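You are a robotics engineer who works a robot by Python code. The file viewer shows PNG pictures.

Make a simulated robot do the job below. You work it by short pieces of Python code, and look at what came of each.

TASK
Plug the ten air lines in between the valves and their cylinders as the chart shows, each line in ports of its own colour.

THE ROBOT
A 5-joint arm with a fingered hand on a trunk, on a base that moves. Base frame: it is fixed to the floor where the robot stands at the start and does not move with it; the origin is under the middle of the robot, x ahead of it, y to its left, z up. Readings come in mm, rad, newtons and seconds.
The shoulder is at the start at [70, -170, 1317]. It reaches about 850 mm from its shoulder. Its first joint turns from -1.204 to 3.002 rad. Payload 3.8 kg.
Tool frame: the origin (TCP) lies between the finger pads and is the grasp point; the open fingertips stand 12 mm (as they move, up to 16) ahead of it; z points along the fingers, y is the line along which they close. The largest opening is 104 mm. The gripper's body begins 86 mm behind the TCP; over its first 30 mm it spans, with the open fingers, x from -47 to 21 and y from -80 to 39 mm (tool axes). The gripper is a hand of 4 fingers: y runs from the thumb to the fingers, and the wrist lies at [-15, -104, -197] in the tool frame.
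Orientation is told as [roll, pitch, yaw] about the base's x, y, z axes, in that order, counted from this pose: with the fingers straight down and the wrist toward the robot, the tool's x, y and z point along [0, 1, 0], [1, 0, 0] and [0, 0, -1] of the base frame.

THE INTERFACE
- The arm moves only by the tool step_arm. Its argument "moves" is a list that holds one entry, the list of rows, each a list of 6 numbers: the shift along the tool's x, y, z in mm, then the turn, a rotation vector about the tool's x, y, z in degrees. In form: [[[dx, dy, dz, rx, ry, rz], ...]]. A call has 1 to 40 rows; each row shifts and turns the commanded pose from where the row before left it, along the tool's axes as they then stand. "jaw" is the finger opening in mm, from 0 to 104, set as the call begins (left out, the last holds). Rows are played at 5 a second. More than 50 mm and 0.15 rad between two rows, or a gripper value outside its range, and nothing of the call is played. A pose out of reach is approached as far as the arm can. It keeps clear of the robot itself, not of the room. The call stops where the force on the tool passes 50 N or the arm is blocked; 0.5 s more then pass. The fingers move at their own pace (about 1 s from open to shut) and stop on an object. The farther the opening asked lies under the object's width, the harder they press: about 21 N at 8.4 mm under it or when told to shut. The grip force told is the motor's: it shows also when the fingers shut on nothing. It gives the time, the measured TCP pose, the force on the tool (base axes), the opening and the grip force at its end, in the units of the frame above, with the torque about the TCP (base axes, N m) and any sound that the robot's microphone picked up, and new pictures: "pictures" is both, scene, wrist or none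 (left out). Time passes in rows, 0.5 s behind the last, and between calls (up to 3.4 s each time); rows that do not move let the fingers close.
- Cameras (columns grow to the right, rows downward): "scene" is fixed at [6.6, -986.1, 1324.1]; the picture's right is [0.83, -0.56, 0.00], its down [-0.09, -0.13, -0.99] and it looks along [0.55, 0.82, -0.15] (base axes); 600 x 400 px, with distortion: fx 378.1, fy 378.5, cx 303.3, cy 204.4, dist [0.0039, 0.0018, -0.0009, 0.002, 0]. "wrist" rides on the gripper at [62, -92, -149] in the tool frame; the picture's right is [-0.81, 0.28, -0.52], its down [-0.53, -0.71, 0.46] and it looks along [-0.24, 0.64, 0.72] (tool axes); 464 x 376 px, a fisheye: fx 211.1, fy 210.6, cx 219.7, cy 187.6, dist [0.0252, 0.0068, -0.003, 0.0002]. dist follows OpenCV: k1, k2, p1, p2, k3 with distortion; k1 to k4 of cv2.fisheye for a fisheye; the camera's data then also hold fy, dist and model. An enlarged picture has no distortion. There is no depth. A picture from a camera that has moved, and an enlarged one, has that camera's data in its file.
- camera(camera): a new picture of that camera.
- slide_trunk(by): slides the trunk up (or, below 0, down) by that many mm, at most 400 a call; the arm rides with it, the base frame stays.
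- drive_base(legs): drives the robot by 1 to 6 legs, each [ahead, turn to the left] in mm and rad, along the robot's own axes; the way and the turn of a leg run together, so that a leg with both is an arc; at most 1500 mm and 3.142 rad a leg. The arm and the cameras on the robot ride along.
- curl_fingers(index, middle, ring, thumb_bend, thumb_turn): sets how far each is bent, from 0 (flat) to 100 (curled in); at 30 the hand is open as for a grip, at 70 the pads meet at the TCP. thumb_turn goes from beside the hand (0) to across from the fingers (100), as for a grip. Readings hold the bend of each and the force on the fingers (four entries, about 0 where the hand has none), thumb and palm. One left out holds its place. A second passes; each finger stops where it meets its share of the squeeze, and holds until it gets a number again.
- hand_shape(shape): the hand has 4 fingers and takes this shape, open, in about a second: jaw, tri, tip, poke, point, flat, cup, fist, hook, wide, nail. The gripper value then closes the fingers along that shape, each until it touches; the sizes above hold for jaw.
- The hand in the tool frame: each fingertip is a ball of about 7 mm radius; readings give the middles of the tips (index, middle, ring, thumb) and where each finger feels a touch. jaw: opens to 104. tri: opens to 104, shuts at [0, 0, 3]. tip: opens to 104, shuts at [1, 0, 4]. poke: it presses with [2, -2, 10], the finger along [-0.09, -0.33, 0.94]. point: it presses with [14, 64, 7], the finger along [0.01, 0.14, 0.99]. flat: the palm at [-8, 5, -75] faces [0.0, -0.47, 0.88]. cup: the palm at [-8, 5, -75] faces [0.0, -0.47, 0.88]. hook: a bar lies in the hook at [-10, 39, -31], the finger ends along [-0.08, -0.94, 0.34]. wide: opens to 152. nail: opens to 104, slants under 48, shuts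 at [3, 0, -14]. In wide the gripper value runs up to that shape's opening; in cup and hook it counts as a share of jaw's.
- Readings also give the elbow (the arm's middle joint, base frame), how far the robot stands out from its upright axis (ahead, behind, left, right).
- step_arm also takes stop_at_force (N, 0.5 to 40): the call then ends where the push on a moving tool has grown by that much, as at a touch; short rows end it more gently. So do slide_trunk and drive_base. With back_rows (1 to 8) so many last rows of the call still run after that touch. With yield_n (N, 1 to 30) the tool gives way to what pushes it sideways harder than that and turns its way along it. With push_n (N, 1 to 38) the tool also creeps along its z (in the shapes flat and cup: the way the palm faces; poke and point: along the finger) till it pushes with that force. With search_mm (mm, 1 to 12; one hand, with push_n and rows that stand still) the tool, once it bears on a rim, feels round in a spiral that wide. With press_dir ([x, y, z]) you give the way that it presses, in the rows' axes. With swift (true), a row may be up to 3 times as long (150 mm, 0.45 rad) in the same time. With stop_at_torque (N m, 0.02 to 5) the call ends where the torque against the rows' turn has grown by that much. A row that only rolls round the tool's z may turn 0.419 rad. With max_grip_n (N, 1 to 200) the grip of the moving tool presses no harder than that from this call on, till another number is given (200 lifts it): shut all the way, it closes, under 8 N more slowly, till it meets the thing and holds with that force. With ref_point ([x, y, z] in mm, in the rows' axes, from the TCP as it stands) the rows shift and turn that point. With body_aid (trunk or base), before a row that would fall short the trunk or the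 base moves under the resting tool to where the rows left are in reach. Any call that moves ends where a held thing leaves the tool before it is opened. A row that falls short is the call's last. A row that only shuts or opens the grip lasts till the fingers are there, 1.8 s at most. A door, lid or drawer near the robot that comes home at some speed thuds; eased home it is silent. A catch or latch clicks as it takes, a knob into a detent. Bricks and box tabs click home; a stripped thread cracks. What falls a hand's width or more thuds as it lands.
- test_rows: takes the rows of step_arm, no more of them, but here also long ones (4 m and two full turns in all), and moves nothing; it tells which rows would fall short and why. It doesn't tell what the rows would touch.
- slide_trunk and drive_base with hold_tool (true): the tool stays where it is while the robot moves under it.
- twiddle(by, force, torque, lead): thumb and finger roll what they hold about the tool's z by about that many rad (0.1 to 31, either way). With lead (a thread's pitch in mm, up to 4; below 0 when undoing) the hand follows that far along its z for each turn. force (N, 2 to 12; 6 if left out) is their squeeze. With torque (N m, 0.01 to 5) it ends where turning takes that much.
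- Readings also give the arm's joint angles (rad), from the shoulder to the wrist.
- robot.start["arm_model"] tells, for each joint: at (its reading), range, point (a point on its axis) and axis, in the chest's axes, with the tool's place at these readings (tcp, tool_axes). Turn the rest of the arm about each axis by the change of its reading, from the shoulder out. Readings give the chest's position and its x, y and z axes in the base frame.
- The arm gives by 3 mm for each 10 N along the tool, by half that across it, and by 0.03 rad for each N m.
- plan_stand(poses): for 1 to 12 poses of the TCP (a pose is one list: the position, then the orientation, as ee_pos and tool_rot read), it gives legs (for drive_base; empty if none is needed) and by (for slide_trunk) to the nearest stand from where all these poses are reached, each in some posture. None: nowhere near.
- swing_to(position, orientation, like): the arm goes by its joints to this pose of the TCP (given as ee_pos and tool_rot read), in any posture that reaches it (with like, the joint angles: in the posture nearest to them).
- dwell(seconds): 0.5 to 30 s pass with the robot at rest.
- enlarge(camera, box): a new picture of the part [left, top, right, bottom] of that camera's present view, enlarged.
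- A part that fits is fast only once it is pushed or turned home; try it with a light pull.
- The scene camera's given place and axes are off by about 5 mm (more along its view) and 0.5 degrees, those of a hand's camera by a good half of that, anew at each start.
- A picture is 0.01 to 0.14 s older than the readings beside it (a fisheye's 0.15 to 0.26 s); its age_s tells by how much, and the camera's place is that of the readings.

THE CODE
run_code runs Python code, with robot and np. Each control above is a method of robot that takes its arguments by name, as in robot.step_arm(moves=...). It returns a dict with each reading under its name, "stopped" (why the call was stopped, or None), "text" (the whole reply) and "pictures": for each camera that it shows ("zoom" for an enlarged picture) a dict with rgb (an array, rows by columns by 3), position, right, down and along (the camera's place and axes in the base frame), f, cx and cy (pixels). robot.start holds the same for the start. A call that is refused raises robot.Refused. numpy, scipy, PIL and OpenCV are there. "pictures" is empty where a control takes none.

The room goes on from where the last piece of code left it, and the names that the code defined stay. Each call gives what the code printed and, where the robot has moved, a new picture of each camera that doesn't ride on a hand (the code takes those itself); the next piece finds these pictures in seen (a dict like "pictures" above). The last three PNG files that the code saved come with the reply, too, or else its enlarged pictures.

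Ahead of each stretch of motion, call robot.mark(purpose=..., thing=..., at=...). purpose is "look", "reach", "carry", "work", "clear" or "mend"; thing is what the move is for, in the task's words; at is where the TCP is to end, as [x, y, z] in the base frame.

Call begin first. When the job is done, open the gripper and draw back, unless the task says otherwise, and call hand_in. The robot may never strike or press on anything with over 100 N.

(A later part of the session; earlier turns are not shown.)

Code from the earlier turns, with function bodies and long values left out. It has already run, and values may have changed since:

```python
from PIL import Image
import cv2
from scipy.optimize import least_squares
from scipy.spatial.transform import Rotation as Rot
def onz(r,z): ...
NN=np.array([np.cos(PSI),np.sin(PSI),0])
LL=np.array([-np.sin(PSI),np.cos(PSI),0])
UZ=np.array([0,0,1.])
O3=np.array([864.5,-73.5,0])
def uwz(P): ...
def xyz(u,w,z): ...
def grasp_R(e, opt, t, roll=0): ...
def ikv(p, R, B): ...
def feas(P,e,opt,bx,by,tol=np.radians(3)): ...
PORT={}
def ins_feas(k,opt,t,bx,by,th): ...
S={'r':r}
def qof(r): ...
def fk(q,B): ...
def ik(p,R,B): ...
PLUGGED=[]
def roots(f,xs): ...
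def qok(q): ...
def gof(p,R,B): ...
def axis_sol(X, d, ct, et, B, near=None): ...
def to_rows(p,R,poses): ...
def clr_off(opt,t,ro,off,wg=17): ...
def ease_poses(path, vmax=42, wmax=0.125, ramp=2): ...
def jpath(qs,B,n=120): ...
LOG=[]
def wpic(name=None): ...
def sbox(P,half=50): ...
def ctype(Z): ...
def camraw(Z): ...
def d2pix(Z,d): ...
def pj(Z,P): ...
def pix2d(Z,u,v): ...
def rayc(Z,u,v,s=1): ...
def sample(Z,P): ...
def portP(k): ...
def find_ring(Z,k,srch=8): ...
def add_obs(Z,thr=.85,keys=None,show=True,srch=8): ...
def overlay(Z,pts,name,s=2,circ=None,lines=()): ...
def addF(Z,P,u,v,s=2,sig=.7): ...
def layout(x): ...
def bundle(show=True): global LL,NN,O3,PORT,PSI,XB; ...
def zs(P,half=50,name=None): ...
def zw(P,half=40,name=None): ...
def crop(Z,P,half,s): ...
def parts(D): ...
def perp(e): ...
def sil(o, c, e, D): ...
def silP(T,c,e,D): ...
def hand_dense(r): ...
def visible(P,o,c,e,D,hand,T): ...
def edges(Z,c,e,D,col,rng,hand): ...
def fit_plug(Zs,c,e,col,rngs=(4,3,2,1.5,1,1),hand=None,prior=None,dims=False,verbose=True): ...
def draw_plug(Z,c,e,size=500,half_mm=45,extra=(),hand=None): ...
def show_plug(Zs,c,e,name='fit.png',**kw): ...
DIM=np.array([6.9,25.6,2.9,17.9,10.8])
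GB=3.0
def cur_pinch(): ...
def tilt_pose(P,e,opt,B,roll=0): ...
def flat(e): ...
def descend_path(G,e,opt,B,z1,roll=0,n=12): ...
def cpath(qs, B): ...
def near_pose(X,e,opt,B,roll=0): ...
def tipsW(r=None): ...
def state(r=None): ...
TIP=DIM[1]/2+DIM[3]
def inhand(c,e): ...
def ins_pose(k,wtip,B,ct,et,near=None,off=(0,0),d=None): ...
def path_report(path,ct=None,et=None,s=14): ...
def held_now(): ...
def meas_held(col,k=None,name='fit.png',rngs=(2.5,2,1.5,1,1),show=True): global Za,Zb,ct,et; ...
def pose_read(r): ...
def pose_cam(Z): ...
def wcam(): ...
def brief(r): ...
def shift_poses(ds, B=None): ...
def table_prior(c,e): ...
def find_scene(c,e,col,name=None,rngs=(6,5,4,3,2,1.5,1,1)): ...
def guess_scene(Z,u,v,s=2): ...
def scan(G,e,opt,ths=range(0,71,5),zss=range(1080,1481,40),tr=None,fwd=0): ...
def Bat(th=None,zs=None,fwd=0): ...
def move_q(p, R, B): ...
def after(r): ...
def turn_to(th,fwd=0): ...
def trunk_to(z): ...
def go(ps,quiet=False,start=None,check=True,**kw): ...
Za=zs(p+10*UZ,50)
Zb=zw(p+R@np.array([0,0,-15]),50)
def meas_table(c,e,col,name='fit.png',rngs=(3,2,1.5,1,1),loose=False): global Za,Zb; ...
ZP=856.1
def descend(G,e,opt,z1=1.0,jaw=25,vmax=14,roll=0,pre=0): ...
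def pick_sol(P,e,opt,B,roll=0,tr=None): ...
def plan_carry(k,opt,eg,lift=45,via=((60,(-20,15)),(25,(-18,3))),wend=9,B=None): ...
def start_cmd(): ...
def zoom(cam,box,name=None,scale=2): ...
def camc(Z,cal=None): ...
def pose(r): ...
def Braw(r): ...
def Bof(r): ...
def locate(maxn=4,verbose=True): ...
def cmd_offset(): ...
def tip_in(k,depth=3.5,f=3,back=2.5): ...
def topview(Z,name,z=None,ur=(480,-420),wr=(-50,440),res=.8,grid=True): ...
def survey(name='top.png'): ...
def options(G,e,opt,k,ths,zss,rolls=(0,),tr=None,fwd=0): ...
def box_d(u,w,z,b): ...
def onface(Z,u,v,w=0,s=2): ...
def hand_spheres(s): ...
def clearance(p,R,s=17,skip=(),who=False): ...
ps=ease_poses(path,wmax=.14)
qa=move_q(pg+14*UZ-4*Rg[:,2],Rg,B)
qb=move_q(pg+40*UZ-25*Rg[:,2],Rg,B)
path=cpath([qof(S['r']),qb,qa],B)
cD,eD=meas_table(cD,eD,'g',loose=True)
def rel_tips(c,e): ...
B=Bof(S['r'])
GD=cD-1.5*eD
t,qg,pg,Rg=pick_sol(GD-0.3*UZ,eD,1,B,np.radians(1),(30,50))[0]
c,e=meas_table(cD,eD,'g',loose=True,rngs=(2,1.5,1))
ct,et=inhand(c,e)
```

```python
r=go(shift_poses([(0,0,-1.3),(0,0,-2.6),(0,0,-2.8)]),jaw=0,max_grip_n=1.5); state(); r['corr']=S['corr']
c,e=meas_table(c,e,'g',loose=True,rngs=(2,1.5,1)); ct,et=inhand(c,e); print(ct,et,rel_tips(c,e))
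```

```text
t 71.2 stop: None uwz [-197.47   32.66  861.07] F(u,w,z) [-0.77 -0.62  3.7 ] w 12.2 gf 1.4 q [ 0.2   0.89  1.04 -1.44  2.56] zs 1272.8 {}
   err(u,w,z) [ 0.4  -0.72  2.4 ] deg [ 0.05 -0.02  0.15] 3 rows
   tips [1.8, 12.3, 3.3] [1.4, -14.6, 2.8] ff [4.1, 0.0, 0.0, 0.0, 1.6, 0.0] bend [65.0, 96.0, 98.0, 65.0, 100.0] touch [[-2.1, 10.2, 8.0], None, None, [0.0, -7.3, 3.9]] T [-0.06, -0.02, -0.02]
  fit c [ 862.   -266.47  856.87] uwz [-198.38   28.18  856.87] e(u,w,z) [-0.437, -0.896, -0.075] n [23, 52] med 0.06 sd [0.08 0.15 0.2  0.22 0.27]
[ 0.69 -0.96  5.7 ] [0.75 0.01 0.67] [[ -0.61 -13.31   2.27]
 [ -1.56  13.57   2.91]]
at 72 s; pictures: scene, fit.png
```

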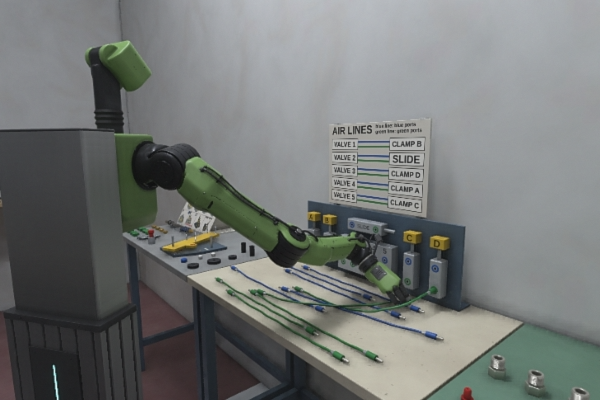

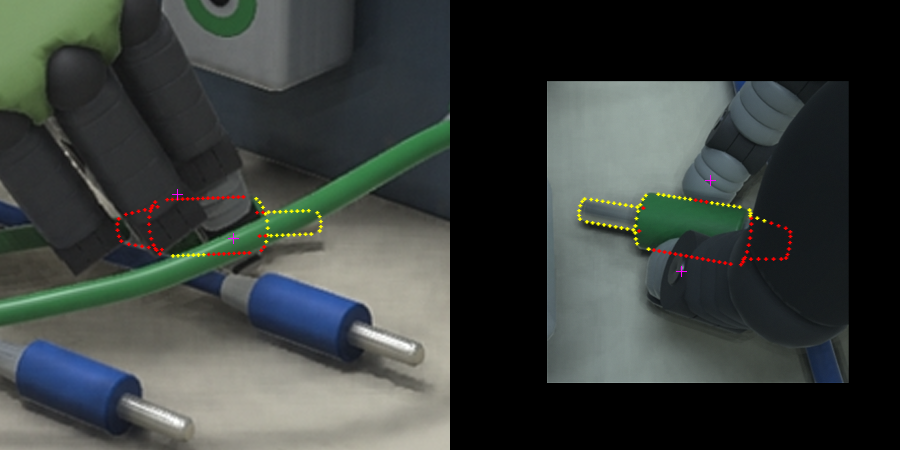

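```python
def pinch_geo(c,e):
    ct_,et_=inhand(c,e); ft=np.array(S['r']['fingertips'])[[0,3]]; m=ft.mean(0); s=(m-ct_)@et_; X=ct_+et_*s; out=np.array([-et_[2]*np.sign(et_[0]),0,abs(et_[0])]); out/=np.linalg.norm(out)
    return s,X[1]-m[1],(X-m)@out
def hand_prior(c,e): return np.array([(pinch_geo(c,e)[1]-0.4)/.35])
def meas_held(col,k=None,name='fit.png',rngs=(2.5,2,1.5,1,1),show=True,guess=None):
    global ct,et,Za,Zb
    c,e=guess or held_now(); Za=zs(c); Zb=zw(c,39); hd=hand_dense(S['r'])
    c,e=fit_plug([Za,Zb],c,e,col,hand=hd,rngs=rngs); ct,et=inhand(c,e); T=uwz(c+e*TIP)
    c1,e1=fit_plug([Zb],c,e,col,hand=hd,rngs=(1.5,1,1),prior=lambda c_,e_:np.r_[hand_prior(c_,e_),(e_-e)/.03],verbose=False)
    print('   tilt',round(float(np.degrees(np.arcsin(et[2]))),1),'off-axis deg',round(float(np.degrees(np.arccos(e@NN))),1),'pinch s,y,d both',np.array(pinch_geo(c,e)),'wrist',np.array(pinch_geo(c1,e1)),'TIP ERR',T-np.array([PORT[k][0],0,PORT[k][1]]) if k else T)
    if show: show_plug([Za,Zb],c,e,name=name,size=450,extra=[portP(k)] if k else [],hand=hd,half_mm=45)
    return c,e
r=go([pose(S['r'])]*2,jaw=0,max_grip_n=4); state(); r['corr']=S['corr']; meas_held('g',show=False)
B=Bof(S['r']); p,R=pose(S['r']); qs=[qof(S['r']),move_q(p+20*UZ-6*NN,R,B),ins_pose('Cg',14,B,ct,et,off=(-4,-6))[1],ins_pose('Cg',7,B,ct,et)[1]]
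path=cpath(qs,B); path_report(path,ct,et)
p,R=pose(S['r']); r=go(ease_poses(path,vmax=22,wmax=.12),start=(p-2*UZ,R)); state(); locate(); c,e=meas_held('g','Cg',rngs=(6,5,4,3,2,1.5,1,1))
```

```text
t 72.7 stop: None uwz [-197.04   32.76  861.01] F(u,w,z) [-0.42 -0.16  1.5 ] w 9.3 gf 3.2 q [ 0.2   0.89  1.04 -1.44  2.56] zs 1272.8 {}
   err(u,w,z) [0.56 0.51 0.06] deg [-0.03  0.04 -0.02] 2 rows
   tips [1.8, 12.3, 3.3] [1.4, -14.6, 2.8] ff [4.7, 0.0, 0.0, 0.0, 3.5, 0.1] bend [65.0, 97.0, 99.0, 66.0, 100.0] touch [[-1.3, 8.2, 6.2], None, None, [-0.2, -8.2, 3.5]] T [-0.05, 0.0, 0.01]
  fit c [ 861.99 -266.55  856.94] uwz [-198.46   28.21  856.94] e(u,w,z) [-0.428, -0.901, -0.073] n [28, 50] med 0.07 sd [0.08 0.12 0.15 0.21 0.23]
   tilt 41.6 off-axis deg 25.8 pinch s,y,d both [-1.36  0.61  2.42] wrist [-1.38  0.56  2.35] TIP ERR [-211.61    0.56  854.71]
[[-212, 1, 855], [-213, 7, 865], [-211, 5, 878], [-212, 2, 891], [-210, 2, 901], [-202, 5, 905], [-190, 10, 903], [-184, 14, 901]]
min clr wall 16 table 13 plugs 42 tip w min 1 z min 855
t 75.0 stop: None uwz [-178.35   40.14  911.03] F(u,w,z) [ 0.   0.  -0.7] w 8.1 gf 3.8 q [-0.25  1.11  1.48 -1.33  2.61] zs 1272.8 {}
   err(u,w,z) [ 1.34 -2.08  0.65] deg [ 0.13 -0.23 -0.28] 8 rows
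   tips [0.9, 11.1, 3.9] [1.9, -13.7, 2.6] ff [3.8, 0.0, 0.1, 0.0, 3.7, 0.0] bend [66.0, 98.0, 100.0, 66.0, 100.0] touch [[1.8, 6.8, 5.2], None, None, [-0.2, -8.4, 4.3]] T [0.02, -0.03, 0.0]
   locate [('5b', [2.0, 2.0]), ('4b', [1.3, 2.2]), ('Cb', [3.1, 1.7]), ('5g', [2.0, 3.0])] corr(u,w,z) [-1.44  1.35 -0.69] [-0.02  0.05  0.04] res 0.07
  fit c [ 851.29 -248.74  906.69] uwz [-179.58   36.89  906.69] e(u,w,z) [0.013, -0.997, 0.081] n [12, 46] med 0.02 sd [0.1  0.09 0.09 0.24 0.26]
   tilt 37.1 off-axis deg 4.7 pinch s,y,d both [-1.25  0.35  2.14] wrist [-1.33  0.46  2.31] TIP ERR [0.57 6.29 2.72]
at 75 s; pictures: scene, fit.png
```

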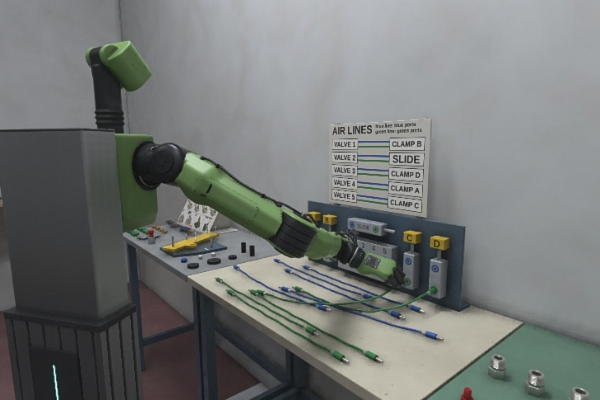

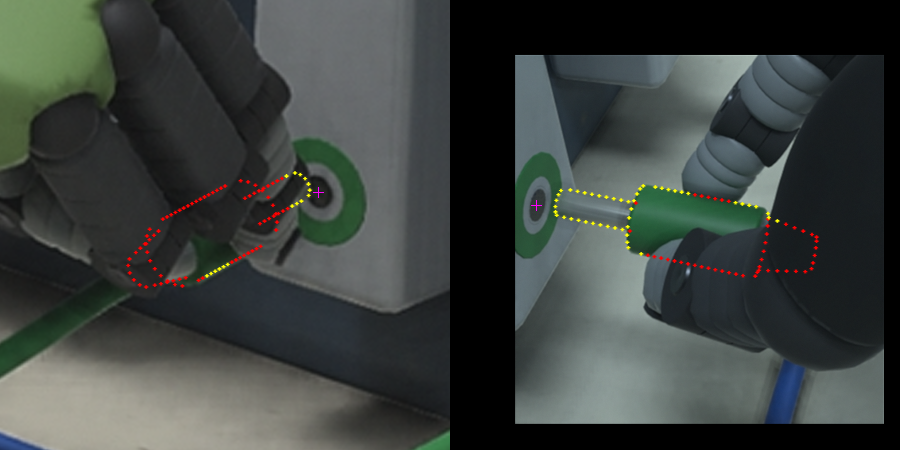

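```python
robot.mark(purpose='work',thing='green plug into CLAMP C green port',at=[float(x) for x in xyz(PORT['Cg'][0],18,PORT['Cg'][1])])
r=tip_in('Cg',4,f=2); locate(); c,e=meas_held('g','Cg')
```

```text
t 76.5 stop: None uwz [-180.26   32.77  906.95] F(u,w,z) [-0.09 -0.8  -1.2 ] w 8.1 gf 4.3 q [-0.21  1.09  1.44 -1.3   2.57] zs 1272.8 {}
   err(u,w,z) [ 0.12  1.53 -0.97] deg [-0.11  0.08 -0.01] 5 rows
   tips [0.9, 11.1, 3.9] [0.9, -14.1, 3.1] ff [3.8, 0.0, 0.0, 0.0, 3.8, 0.0] bend [66.0, 98.0, 100.0, 67.0, 100.0] touch [[0.9, 5.4, 5.6], None, None, [0.1, -7.8, 3.3]] T [0.0, 0.03, 0.03]
   locate [('5b', [0.8, -1.2]), ('4b', [0.9, -1.1]), ('Cb', [0.4, -1.3]), ('5g', [1.0, -1.0])] corr(u,w,z) [-0.89 -0.17  1.04] [-0.07  0.02  0.04] res 0.1
  fit c [ 861.96 -253.45  900.53] uwz [-185.44   26.8   900.53] e(u,w,z) [0.206, -0.957, 0.203] n [7, 12] med 0.05 sd [1.69 2.48 2.74 3.15 3.13]
   tilt 27.3 off-axis deg 16.8 pinch s,y,d both [-0.49  4.27  6.69] wrist [ 0.77  0.39 -0.87] TIP ERR [ 0.65 -2.58  0.32]
at 79 s; pictures: scene, fit.png
```

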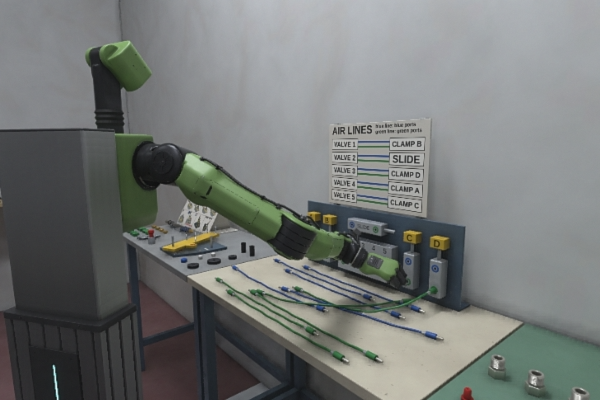

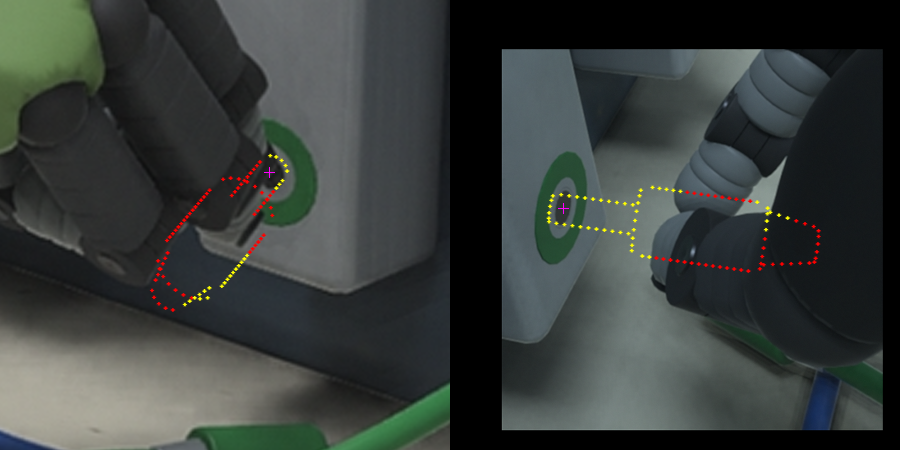

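```python
ims=[]
for r_ in LOG[-2:]:
    W=r_['pictures']['wrist']; ims.append(cv2.resize(np.clip(W['rgb'][190:270,150:260].astype(float)*1.5,0,255).astype(np.uint8),None,fx=6,fy=6,interpolation=cv2.INTER_CUBIC)); print(r_['clock'],W['age_s'])
Image.fromarray(np.hstack(ims)).save('a.png')
import os,glob
fs=sorted(glob.glob('*_zoom.png'))[-7:]; print(fs)
Image.fromarray(np.hstack([np.array(Image.open(f).convert('RGB').resize((300,300))) for f in fs[-6:-2]])).save('b.png')
ZA=zoom('scene',[330,250,460,336],'c.png',2)
```

```text
75.0 0.199
76.5 0.22
[]
Traceback (most recent call last):
  File "code64", line 8, in <module>
    Image.fromarray(np.hstack([np.array(Image.open(f).convert('RGB').resize((300,300))) for f in fs[-6:-2]])).save('b.png')
                    ~~~~~~~~~^^^^^^^^^^^^^^^^^^^^^^^^^^^^^^^^^^^^^^^^^^^^^^^^^^^^^^^^^^^^^^^^^^^^^^^^^^^^^^^
ValueError: need at least one array to concatenate
at 79 s; pictures: a.png
```

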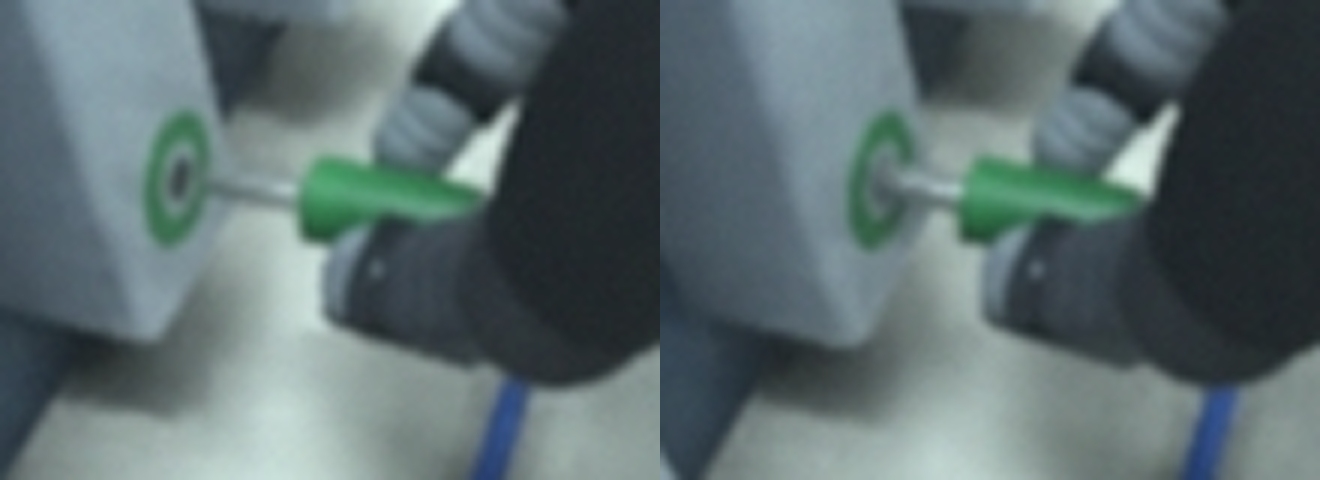

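```python
ZA=zoom('scene',[330,250,460,336],'c.png',2); W=wpic('w.png')
for r_ in LOG[-8:]: print(r_['clock'],r_['gripper_width'],r_['grasp_force'],r_['finger forces'],r_['bend'])
```

```text
65.2 25.0 0.0 [0.1, 0.0, 0.0, 0.1, 0.0, 0.0] [60.0, 93.0, 95.0, 60.0, 100.0]
66.9 24.4 0.1 [0.1, 0.1, 0.0, 0.0, 0.0, 0.0] [61.0, 93.0, 95.0, 61.0, 100.0]
68.4 24.4 0.0 [0.1, 0.0, 0.0, 0.0, 0.1, 0.0] [61.0, 93.0, 95.0, 61.0, 100.0]
70.1 8.7 8.4 [6.9, 0.0, 0.0, 0.0, 6.7, 0.0] [66.0, 98.0, 100.0, 66.0, 100.0]
71.2 12.2 1.4 [4.1, 0.0, 0.0, 0.0, 1.6, 0.0] [65.0, 96.0, 98.0, 65.0, 100.0]
72.7 9.3 3.2 [4.7, 0.0, 0.0, 0.0, 3.5, 0.1] [65.0, 97.0, 99.0, 66.0, 100.0]
75.0 8.1 3.8 [3.8, 0.0, 0.1, 0.0, 3.7, 0.0] [66.0, 98.0, 100.0, 66.0, 100.0]
76.5 8.1 4.3 [3.8, 0.0, 0.0, 0.0, 3.8, 0.0] [66.0, 98.0, 100.0, 67.0, 100.0]
at 79 s; pictures: c.png, w.png
```

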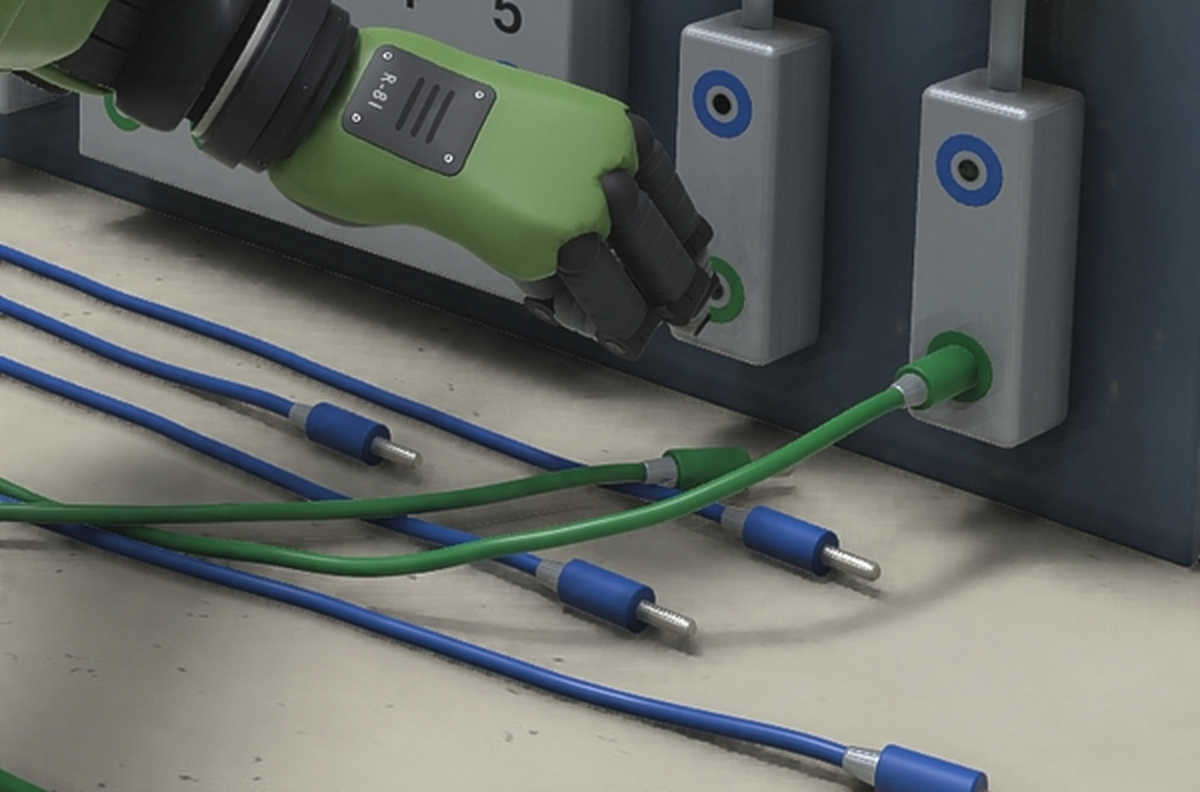

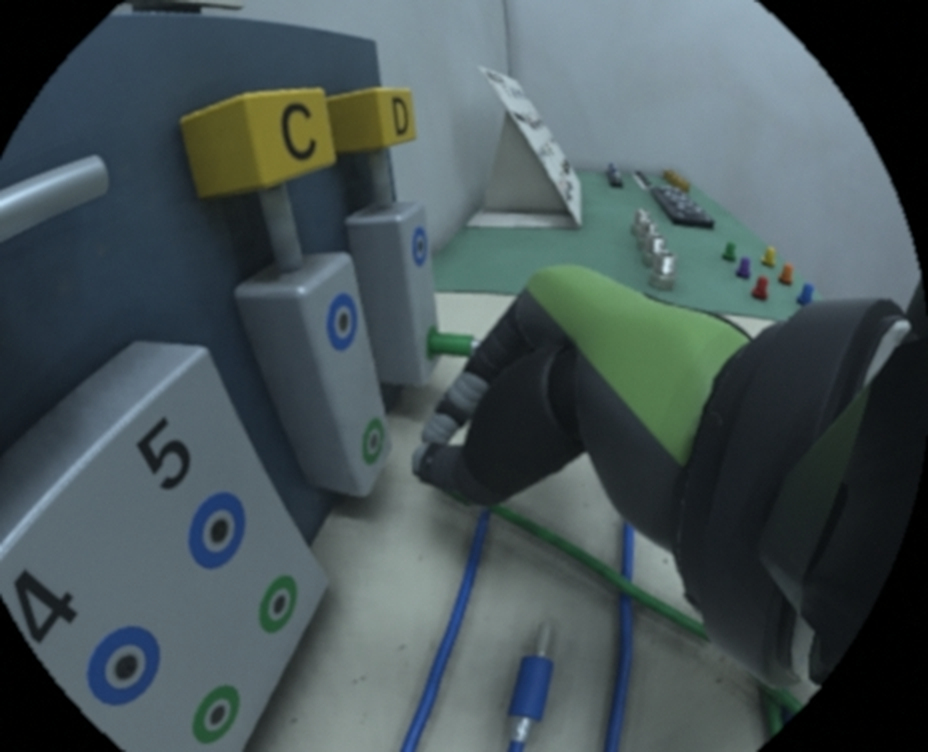

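```python
def go(ps,quiet=False,start=None,check=True,**kw):
    rows=to_rows(*(start or pose(S['r'])),ps)
    if check:
        t=robot.test_rows(moves=[rows])['text']
        if not t.startswith('every row'): raise RuntimeError(t)
    r=robot.step_arm(moves=[rows],pictures='wrist',**kw); S['r']=r; LOG.append(r); S['cmd']=ps[-1]
    p,R=pose(r)
    if not quiet:
        brief(r); print('   err(u,w,z)',uwz(p)-uwz(ps[-1][0]),'deg',np.degrees(Rot.from_matrix(R@ps[-1][1].T).as_rotvec()),len(rows),'rows')
    if 'out of reach' in r['text']: raise RuntimeError([l for l in r['text'].split('\n') if 'out of reach' in l])
    return r
def locate(maxn=4,verbose=True):
    r=S['r']; r.pop('corr',None); Wc=wcam(); o,M=camc(Wc); C,rad=hand_dense(r); cand=[]
    for k in PORT:
        if k in PLUGGED: continue
        P=portP(k); d=P-o; L=np.linalg.norm(d); d/=L; u,v=pj(Wc,P); ang=np.degrees(np.arccos(d@M[:,2]))
        if ang>60 or not(10<u<454 and 10<v<366) or d@NN<.12: continue
        t=np.clip((C-o)@d,30,L)
        if (np.linalg.norm(C-o-np.outer(t,d),axis=1)<rad*.8+8*t/L).any(): continue
        cand.append((L*(1+ang/100)/(d@NN)**.3,k))
    obs=[]
    for _,k in sorted(cand)[:8]:
        Z=zw(portP(k),39); x=find_ring(Z,k,8)
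        if not x or x[0]<.7: x=find_ring(Z,k,16)
        if x and x[0]>.82: obs.append((k,camc(Z)[1]@x[2],x[1]))
        if len(obs)>=maxn: break
    # prior: mean of the three noisy pose readings
    p0=pose(r)[0]; prev=((pose_read(r)[0]-p0)+(fk(qof(r),Braw(r))[0]+FKB-p0))/3
    def res(x):
        Rr=Rot.from_rotvec(x[3:]).as_matrix(); return np.concatenate([np.cross(portP(k)-o-x[:3],Rr@d)/.15 for k,d,_ in obs]+[(x[:3]-prev)/1.3,x[3:]/.002])
    x=least_squares(res,np.zeros(6),x_scale=[1,1,1,.005,.005,.005],loss='soft_l1',f_scale=2).x; r['corr']=S['corr']=x; r['nring']=len(obs)
    if verbose: print('   locate',[k for k,_,f in obs],'corr(u,w,z)',np.array([x[:3]@LL,-x[:3]@NN,x[2]]),'res',np.round(abs(res(x)[:-6]).max()*.15,2) if obs else None,'read-',np.round(pose_read(r)[0]-pose(r)[0],1),'fk-',np.round(fk(qof(r),Braw(r))[0]-pose(r)[0],1))
    return len(obs)
FKB=np.zeros(3)
g=onz(rayc(ZA,712,470,2),858.3); print(uwz(g)); B=Bof(S['r'])
t,qg,pg,Rg=pick_sol(g-2*eD,eD,1,B,np.radians(1),(30,50))[0]; qa=move_q(pg+16*UZ-4*Rg[:,2],Rg,B); p,R=pose(S['r'])
path=cpath([qof(S['r']),move_q(p-8*NN-4*UZ,R,B),qa],B); path_report(path,s=23)
robot.mark(purpose='mend',thing='dropped green plug',at=[float(x) for x in pg])
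r=go(ease_poses(path,vmax=22),jaw=23,max_grip_n=200); locate()
cD,eD=meas_table(g,eD,'g',loose=True,rngs=(5,4,3,2,1.5,1,1)); print(rel_tips(cD,eD))
```

```text
[-201.66   29.79  858.3 ]
min clr wall 18 table 32 plugs 34
t 80.6 stop: None uwz [-196.32   34.69  879.92] F(u,w,z) [-0.18  0.22 -0.3 ] w 23.6 gf 0.0 q [ 0.18  0.92  1.11 -1.5   2.58] zs 1272.8 {}
   err(u,w,z) [ 2.29 -1.06 -0.51] deg [ 0.24 -0.05  0.16] 7 rows
   locate ['5b', 'Cb', '5g', 'Cg'] corr(u,w,z) [-0.88  0.14 -0.19] res 0.14 read- [0.5 0.2 1. ] fk- [ 1.6 -0.4  2.7]
  fit c [ 859.17 -268.52  858.24] uwz [-200.11   31.22  858.24] e(u,w,z) [-0.427, -0.9, -0.085] n [50, 47] med 0.08 sd [0.09 0.07 0.06 0.17 0.16]
[[ -3.28 -17.78  18.81]
 [ -4.1   20.93  18.97]]
at 81 s; pictures: scene, fit.png
```

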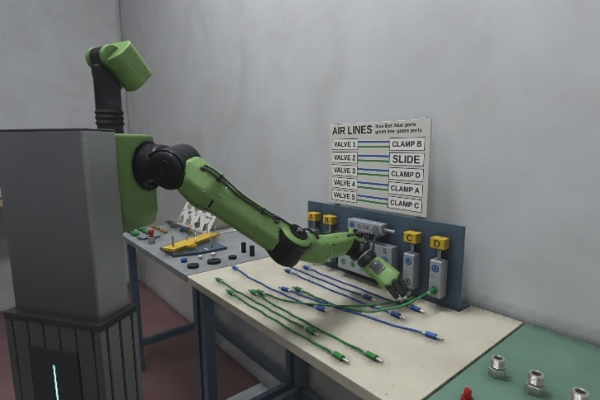

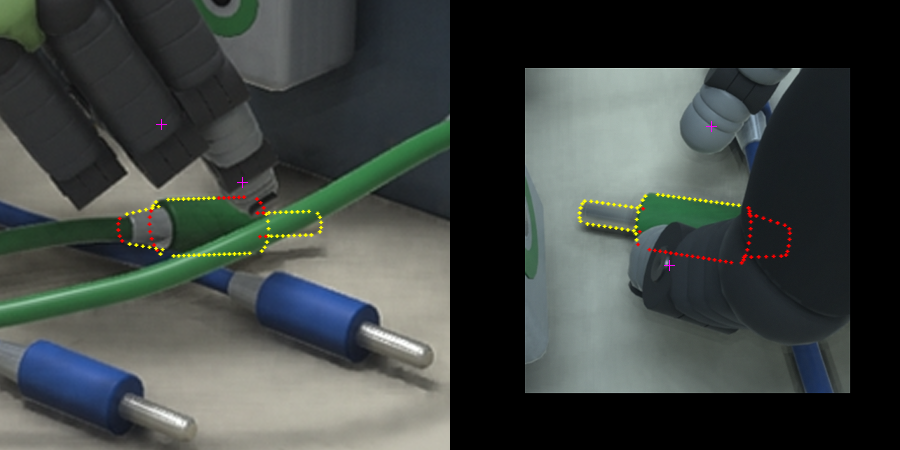

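```python
B=Bof(S['r']); GD=cD-1.5*eD; t,qg,pg,Rg=pick_sol(GD-0.8*UZ,eD,1,B,np.radians(1),(30,50))[0]
r=go(ease_poses(cpath([qof(S['r']),qg],B),vmax=8)); state(); locate(); print(rel_tips(cD,eD))
r=go([pose(S['r'])]*2,jaw=0); state(); locate()
ct,et=inhand(cD,eD); c,e=meas_held('g'); print(rel_tips(c,e))
```

```text
t 82.1 stop: None uwz [-198.07   35.06  860.88] F(u,w,z) [ 0.04 -0.51 -0.1 ] w 23.6 gf 0.1 q [ 0.18  0.9   1.06 -1.45  2.59] zs 1272.8 {}
   err(u,w,z) [0.59 0.38 0.07] deg [ 0.2  -0.06 -0.42] 5 rows
   tips [0.4, 18.7, 3.8] [-0.2, -20.0, 2.8] ff [0.0, 0.0, 0.0, 0.0, 0.0, 0.0] bend [60.0, 93.0, 95.0, 61.0, 100.0] touch None T [-0.01, 0.04, 0.04]
   locate ['Cb', '5g', 'Cg', 'Db'] corr(u,w,z) [-0.84 -0.01  0.61] res 0.04 read- [1.7 1.  1.7] fk- [1.5 0.6 1.5]
[[ -1.47 -19.26   0.04]
 [ -2.34  19.44   1.17]]
t 83.7 stop: None uwz [-197.97   35.62  861.24] F(u,w,z) [-0.1   0.01 -0.1 ] w 8.1 gf 20.4 q [ 0.18  0.9   1.06 -1.45  2.6 ] zs 1272.8 {}
   err(u,w,z) [ 0.97  0.54 -0.27] deg [-0.08 -0.03 -0.07] 2 rows
   tips [0.3, 9.3, 4.2] [-0.2, -13.9, 1.9] ff [18.9, 0.1, 0.0, 0.1, 19.3, 0.0] bend [68.0, 97.0, 100.0, 64.0, 100.0] touch [[0.7, 5.2, 3.7], None, None, [-1.0, -9.3, 2.6]] T [0.0, 0.01, 0.0]
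   locate ['Cb', '5g', 'Cg', 'Db'] corr(u,w,z) [-1.24  0.08 -0.06] res 0.04 read- [1.8 1.2 2.3] fk- [ 1.4 -0.   2.5]
  fit c [ 859.62 -267.55  857.7 ] uwz [-199.2    30.67  857.7 ] e(u,w,z) [-0.351, -0.931, -0.097] n [26, 47] med 0.05 sd [0.09 0.13 0.16 0.24 0.25]
   tilt 43.9 off-axis deg 21.3 pinch s,y,d both [-2.7   0.38  0.9 ] wrist [-2.8   0.51  1.12] TIP ERR [-209.96    2.08  854.71]
[[ -2.76 -11.26  -0.07]
 [ -2.64  11.98   1.89]]
at 84 s; pictures: scene, fit.png
```

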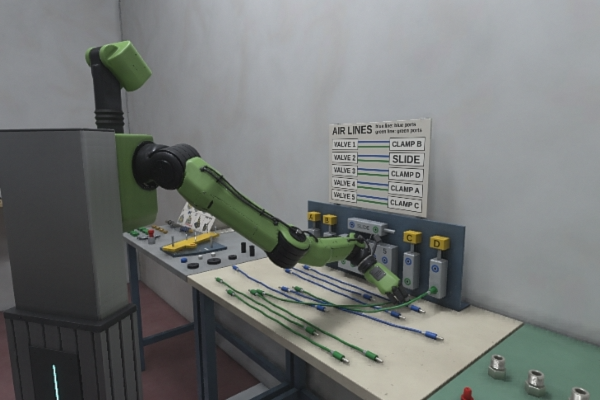

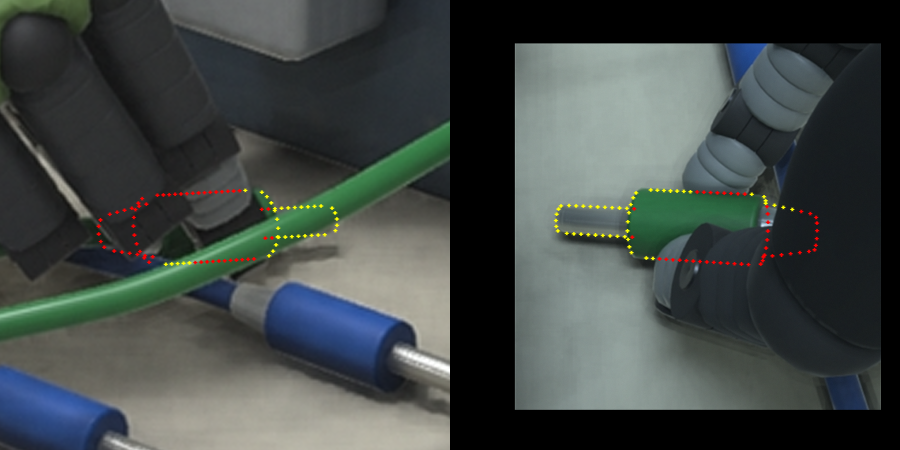

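```python
robot.mark(purpose='carry',thing='green air line to CLAMP C green port',at=[float(x) for x in xyz(PORT['Cg'][0],18,PORT['Cg'][1])])
B=Bof(S['r']); p,R=pose(S['r']); qs=[qof(S['r']),move_q(p+20*UZ-7*NN,R,B),ins_pose('Cg',14,B,ct,et,off=(-4,-6))[1],ins_pose('Cg',7,B,ct,et)[1]]
path=cpath(qs,B); path_report(path,ct,et)
r=go(ease_poses(path,vmax=25,wmax=.13)); state(); locate(); c,e=meas_held('g','Cg',rngs=(5,4,3,2,1.5,1,1))
```

```text
[[-210, 2, 855], [-211, 8, 864], [-210, 9, 875], [-209, 5, 887], [-207, 5, 897], [-199, 7, 902], [-189, 11, 902], [-184, 14, 901]]
min clr wall 21 table 13 plugs 44 tip w min 2 z min 855
t 85.8 stop: None uwz [-180.06   41.7   911.37] F(u,w,z) [ 0.03 -0.61  0.1 ] w 8.0 gf 21.1 q [-0.23  1.09  1.47 -1.36  2.68] zs 1272.8 {}
   err(u,w,z) [ 1.07 -1.01  1.39] deg [-0.09  0.19  0.18] 7 rows
   tips [0.3, 9.3, 4.2] [-0.2, -13.9, 1.9] ff [18.9, 0.0, 0.0, 0.0, 19.3, 0.0] bend [68.0, 100.0, 100.0, 64.0, 100.0] touch [[0.5, 5.2, 3.6], None, None, [0.3, -9.2, 3.4]] T [0.03, 0.0, -0.01]
   locate ['5b', '4b', 'Cb', '5g'] corr(u,w,z) [-1.43  0.44 -0.36] res 0.05 read- [0.4 1.8 2. ] fk- [2.1 0.9 2.6]
  fit c [ 851.15 -249.16  908.28] uwz [-179.99   37.08  908.28] e(u,w,z) [-0.014, -0.999, 0.039] n [15, 48] med 0.04 sd [0.11 0.11 0.1  0.23 0.25]
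   tilt 41.8 off-axis deg 2.4 pinch s,y,d both [-2.78  0.12  0.42] wrist [-3.04  0.42  0.91] TIP ERR [-0.67  6.41  3.04]
at 86 s; pictures: scene, fit.png
```

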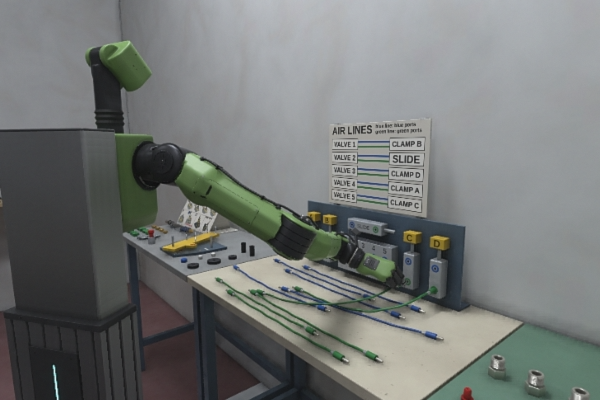

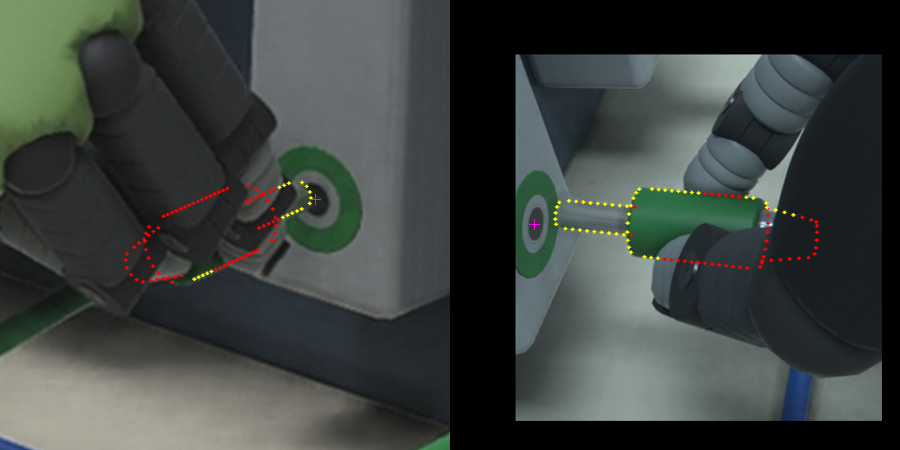

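```python
def hand_dense(r):
    ft=np.array(r['fingertips']); s=ft[0,1]-ft[3,1]-12; H=hand_spheres(s); H[0,:3]=ft[0]; H[6,:3]=ft[3]; H[[1,2,3,4,5,7,8,9],1]+=(ft[0,1]+ft[3,1])/2
    H[[1,4,12,14,16,18],3]+=1.5; H[[3,14,18],3]+=1.5
    L=[H[:26],np.array([np.r_[ft[0]+[0,5,4],4.5],np.r_[ft[3]+[0,-6,4],5]])]
    for i in (0,1,2,3,4,6,7,8,9,11,12,13,15,16,17,18,19):
        for f in (.33,.66): L.append((H[i]*(1-f)+H[i+1]*f)[None])
    H=np.vstack(L); p,R=pose(r); return p+H[:,:3]@R.T,H[:,3]
def hand_prior(c,e):
    tw=tipsW(); a=tw[0]-tw[1]; a/=np.linalg.norm(a); return np.array([(pinch_geo(c,e)[1]-0.4)/.3,(e@a)/.05])
def meas_held(col,k=None,name='fit.png',rngs=(2.5,2,1.5,1,1),show=True,guess=None,scene=True):
    global ct,et,Za,Zb
    c,e=guess or held_now(); Za=zs(c); Zb=zw(c,39); hd=hand_dense(S['r'])
    c1,e1=fit_plug([Zb],c,e,col,hand=hd,rngs=rngs,prior=hand_prior,verbose=False)
    c2,e2=fit_plug([Za,Zb],c1,e1,col,hand=hd,rngs=(2,1.5,1,1),prior=hand_prior); off=np.array([PORT[k][0],0,PORT[k][1]]) if k else 0
    c,e=(c2,e2) if scene else (c1,e1); ct,et=inhand(c,e)
    print('   tilt',round(float(np.degrees(np.arcsin(et[2]))),1),'off-axis deg',round(float(np.degrees(np.arccos(e@NN))),1),'pinch s,y,d',np.array(pinch_geo(c2,e2)),'TIP both',uwz(c2+e2*TIP)-off,'wrist only',uwz(c1+e1*TIP)-off)
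    if show: show_plug([Za,Zb],c,e,name=name,size=450,extra=[portP(k)] if k else [],hand=hd,half_mm=45)
    return c,e
def slide_in(k,depth=12,f=3,**kw):
    c,e=held_now(); P=np.array([PORT[k][0],0,PORT[k][1]]); T=uwz(c+e*TIP)-P; eu=np.array([e@LL,-e@NN,e[2]]); L=TIP-pinch_geo(c,e)[0]
    lat=np.array([eu[0],0,eu[2]])*L; a=-T-eu*2.5; n=max(1,int(np.ceil(np.linalg.norm(a)/4.8))); ds=[a*(i+1)/n for i in range(n)]+[-T+eu*.5,-T+eu*3]
    base=ds[-1]; m=max(2,int(np.ceil(np.linalg.norm(lat)/3))); fore=L*(1+eu[1]); lat=lat-np.array([eu[0],0,eu[2]])*3
    ds+=[base+lat*(i+1)/m+np.array([0,-3.*(i+1)/m+fore*(1-(1-(i+1)/m)**2),0]) for i in range(m)]; base=ds[-1]
    ds+=[base+np.array([0,-(depth-6)*x,0]) for x in (.5,1)]
    r=go(shift_poses(ds),stop_at_force=f,**kw); state(); return r
c,e=meas_held('g','Cg',show=False)
robot.mark(purpose='work',thing='green plug into CLAMP C green port',at=[float(x) for x in xyz(PORT['Cg'][0],18,PORT['Cg'][1])])
r=slide_in('Cg'); locate(); c,e=meas_held('g','Cg')
```

```text
fit c [ 851.29 -249.37  908.05] uwz [-180.22   36.96  908.05] e(u,w,z) [-0.015, -0.999, 0.036] n [11, 46] med 0.04 sd [0.23 0.29 0.36 0.37 0.44]
   tilt 41.9 off-axis deg 2.3 pinch s,y,d [-2.9   0.31  0.67] TIP both [-0.93  6.28  2.72] wrist only [-1.28  6.15  2.4 ]
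t 88.2 stop: stopped in row 8: the force on the tool changed by as much as was asked; the commanded pose now lies on the row's line, as far along as the tool got uwz [-179.62   31.16  909.25] F(u,w,z) [ 0.66 -0.37  0.1 ] w 7.4 gf 21.0 q [-0.17  1.07  1.42 -1.32  2.64] zs 1272.8 {}
   err(u,w,z) [ 1.59  7.19 -0.22] deg [-0.4 -0.2 -0. ] 8 rows
   tips [0.3, 9.3, 4.2] [0.4, -14.4, 2.4] ff [19.2, 0.0, 0.0, 0.0, 20.9, 0.0] bend [68.0, 100.0, 100.0, 64.0, 100.0] touch [[1.3, 5.1, 4.3], None, None, [-0.2, -8.5, 2.7]] T [0.0, 0.03, 0.04]
   locate ['5b', '4b', 'Cb', '5g'] corr(u,w,z) [-1.22 -1.03 -0.52] res 0.04 read- [1.1 2.2 1.2] fk- [1.8 1.3 3. ]
  fit c [ 863.5  -247.51  905.67] uwz [-179.7    24.62  905.67] e(u,w,z) [-0.08, -0.995, -0.053] n [8, 40] med 0.08 sd [0.27 0.4  0.48 0.46 0.51]
   tilt 47.7 off-axis deg 5.5 pinch s,y,d [-2.89  0.6   0.56] TIP both [-2.4  -5.94 -2.4 ] wrist only [-1.89 -5.83 -1.82]
at 88 s; pictures: scene, fit.png
```

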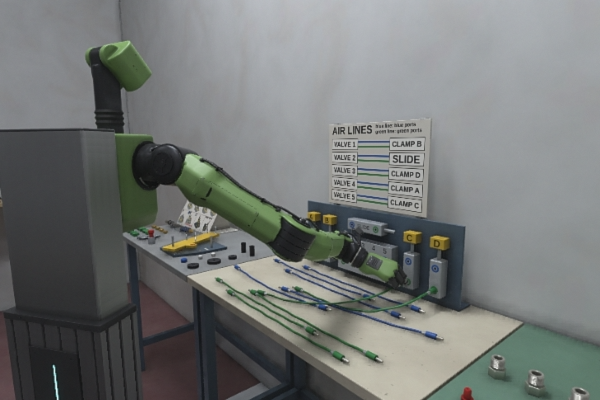

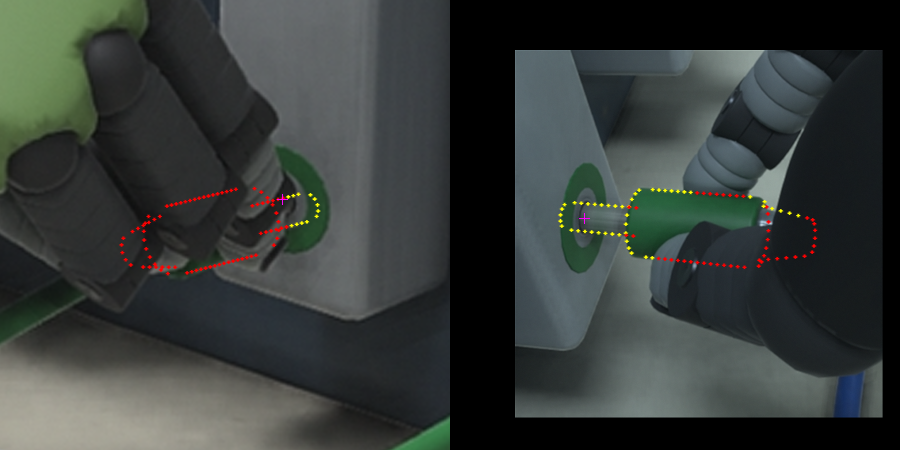

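```python
_visible0=visible
def visible(P,o,c,e,D,hand,T): return _visible0(P,o,c,e,D,hand,T)&(((P-O3)@NN<-0.8)|(P[:,2]<878))
def press_home(k,extra=7.5,f=20,lat=(0,0)):
    c,e=held_now(); C=uwz(c); dist=C[1]-(DIM[1]/2-.6)+extra; n=int(np.ceil(dist/3.2))
    ds=[np.array([lat[0]*min(1,2*(i+1)/n),-dist*(i+1)/n,lat[1]*min(1,2*(i+1)/n)]) for i in range(n)]
    r=go(shift_poses(ds),stop_at_force=f); state(); return r
r=press_home('Cg',lat=(0,0.3)); locate(); c,e=meas_held('g','Cg')
```

```text
t 90.0 stop: None uwz [-180.58   15.98  909.26] F(u,w,z) [ 2.31 15.54  0.5 ] w 8.3 gf 20.7 q [-0.08  1.04  1.34 -1.28  2.58] zs 1272.4 {'heard': 'snap'}
   err(u,w,z) [0.36 5.71 0.3 ] deg [-0.04 -0.08 -0.22] 7 rows
   tips [0.3, 9.3, 4.2] [-1.1, -12.7, 2.1] ff [20.2, 0.0, 0.0, 0.0, 22.6, 0.0] bend [68.0, 100.0, 100.0, 64.0, 100.0] touch [[0.6, 6.0, 4.6], None, None, [-0.5, -9.1, 3.2]] T [0.02, 0.03, 0.0]
   locate ['5b', 'Cb', '5g', 'Db'] corr(u,w,z) [-0.58  0.01  0.18] res 0.08 read- [1.3 0.4 1.9] fk- [0.2 1.  0.3]
  fit c [ 876.28 -246.71  905.93] uwz [-180.3    11.83  905.93] e(u,w,z) [0.02, -0.999, 0.035] n [11] med 0.02 sd [0.32 0.33 0.45 1.56 1.98]
   tilt 41.9 off-axis deg 2.3 pinch s,y,d [-2.01  0.42  0.95] TIP both [  0.09 -18.85   0.56] wrist only [  0.15 -18.84   0.75]
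at 90 s; pictures: scene, fit.png
```

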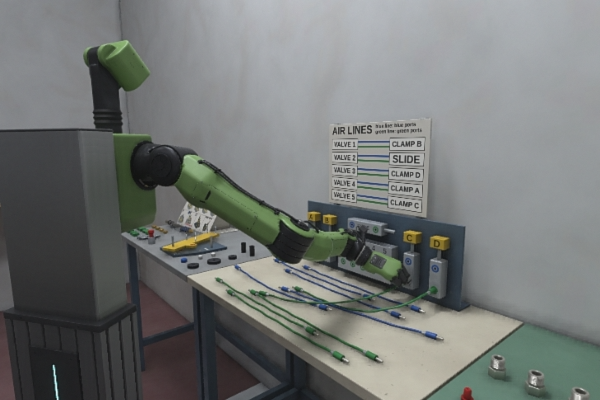

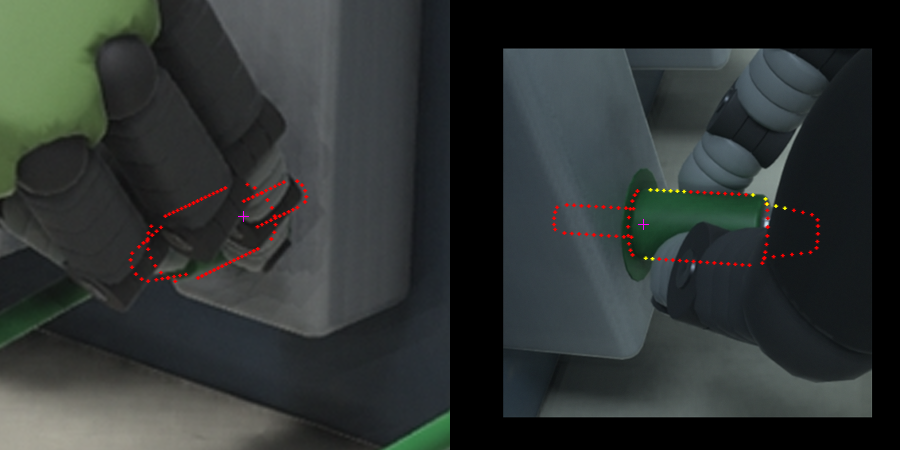

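```python
def tug(extra=2.0):
    F=-np.array(S['r']['contact_force'])@NN; d=max(F,0)*.37+extra
    r=go(shift_poses([(0,d*.55,0),(0,d,0),(0,d,0),(0,d,0)])); state(); return r
r=tug(); PLUGGED.append('Cg')
c8,e8,Z=find_scene(xyz(-322,337,ZP),-LL,'g','fit.png'); G8=c8-GB*flat(e8)
scan(G8,flat(e8),-1,ths=range(-30,71,5),tr=(30,66)); scan(G8,flat(e8),1,ths=range(-30,71,5),tr=(25,52))
c9,e9,Z=find_scene(xyz(-148,365,ZP),-LL,'g'); scan(c9,flat(e9),-1,ths=range(-30,71,5),tr=(30,66))
```

```text
t 91.0 stop: None uwz [-180.15   18.1   909.29] F(u,w,z) [ 1.06  2.3  -0.9 ] w 8.3 gf 21.1 q [-0.1   1.04  1.36 -1.3   2.59] zs 1272.3 {}
   err(u,w,z) [ 0.91 -5.59 -0.15] deg [ 0.15  0.29 -0.09] 4 rows
   tips [0.3, 9.3, 4.2] [1.9, -12.5, 2.5] ff [20.3, 0.0, 0.1, 0.0, 20.3, 0.0] bend [68.0, 100.0, 100.0, 64.0, 100.0] touch [[1.5, 4.9, 3.9], None, None, [0.4, -9.5, 3.1]] T [-0.02, 0.0, 0.08]
  fit c [ 567.38 -423.83  856.03] uwz [-322.63  338.22  856.03] e(u,w,z) [-1.0, 0.021, 0.016] n [78] med 0.09 sd [0.4  0.42 0.33 0.35 0.28]
opt -1 zs:  1080  1120  1160  1200  1240  1280  1320  1360  1400  1440  1480
th -30        .     .     .     .     .    31    31    31    31    31    31
th -25        .     .     .     .     .    33    33    32    32    32    32
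th -20        .     .     .     .     .    35    34    34    33    32    32
th -15        .     .     .     .     .    37    36    35    34    33    32
th -10        .     .     .     .     .    39    37    35    34    33    32
th  -5        .     .     .     .    42    40    37    36    34    33    31
th   0        .     .     .    47    43    40    38    36    34    32    31
th   5       62    57    52    48    44    41    38    35    33    31     .
th  10        .     .     .     .    44    40    36    34    32     .     .
th  15        .     .     .     .     .     .    31    31     .     .     .
opt 1 zs:  1080  1120  1160  1200  1240  1280  1320  1360  1400  1440  1480
th  30        .     .     .     .     .     .     .     .    48     .     .
  fit c [ 520.98 -252.29  856.06] uwz [-147.05  365.62  856.06] e(u,w,z) [-1.0, 0.021, 0.022] n [72] med 0.06 sd [0.35 0.51 0.31 0.36 0.32]
opt -1 zs:  1080  1120  1160  1200  1240  1280  1320  1360  1400  1440  1480
at 91 s; pictures: scene, fit.png
```

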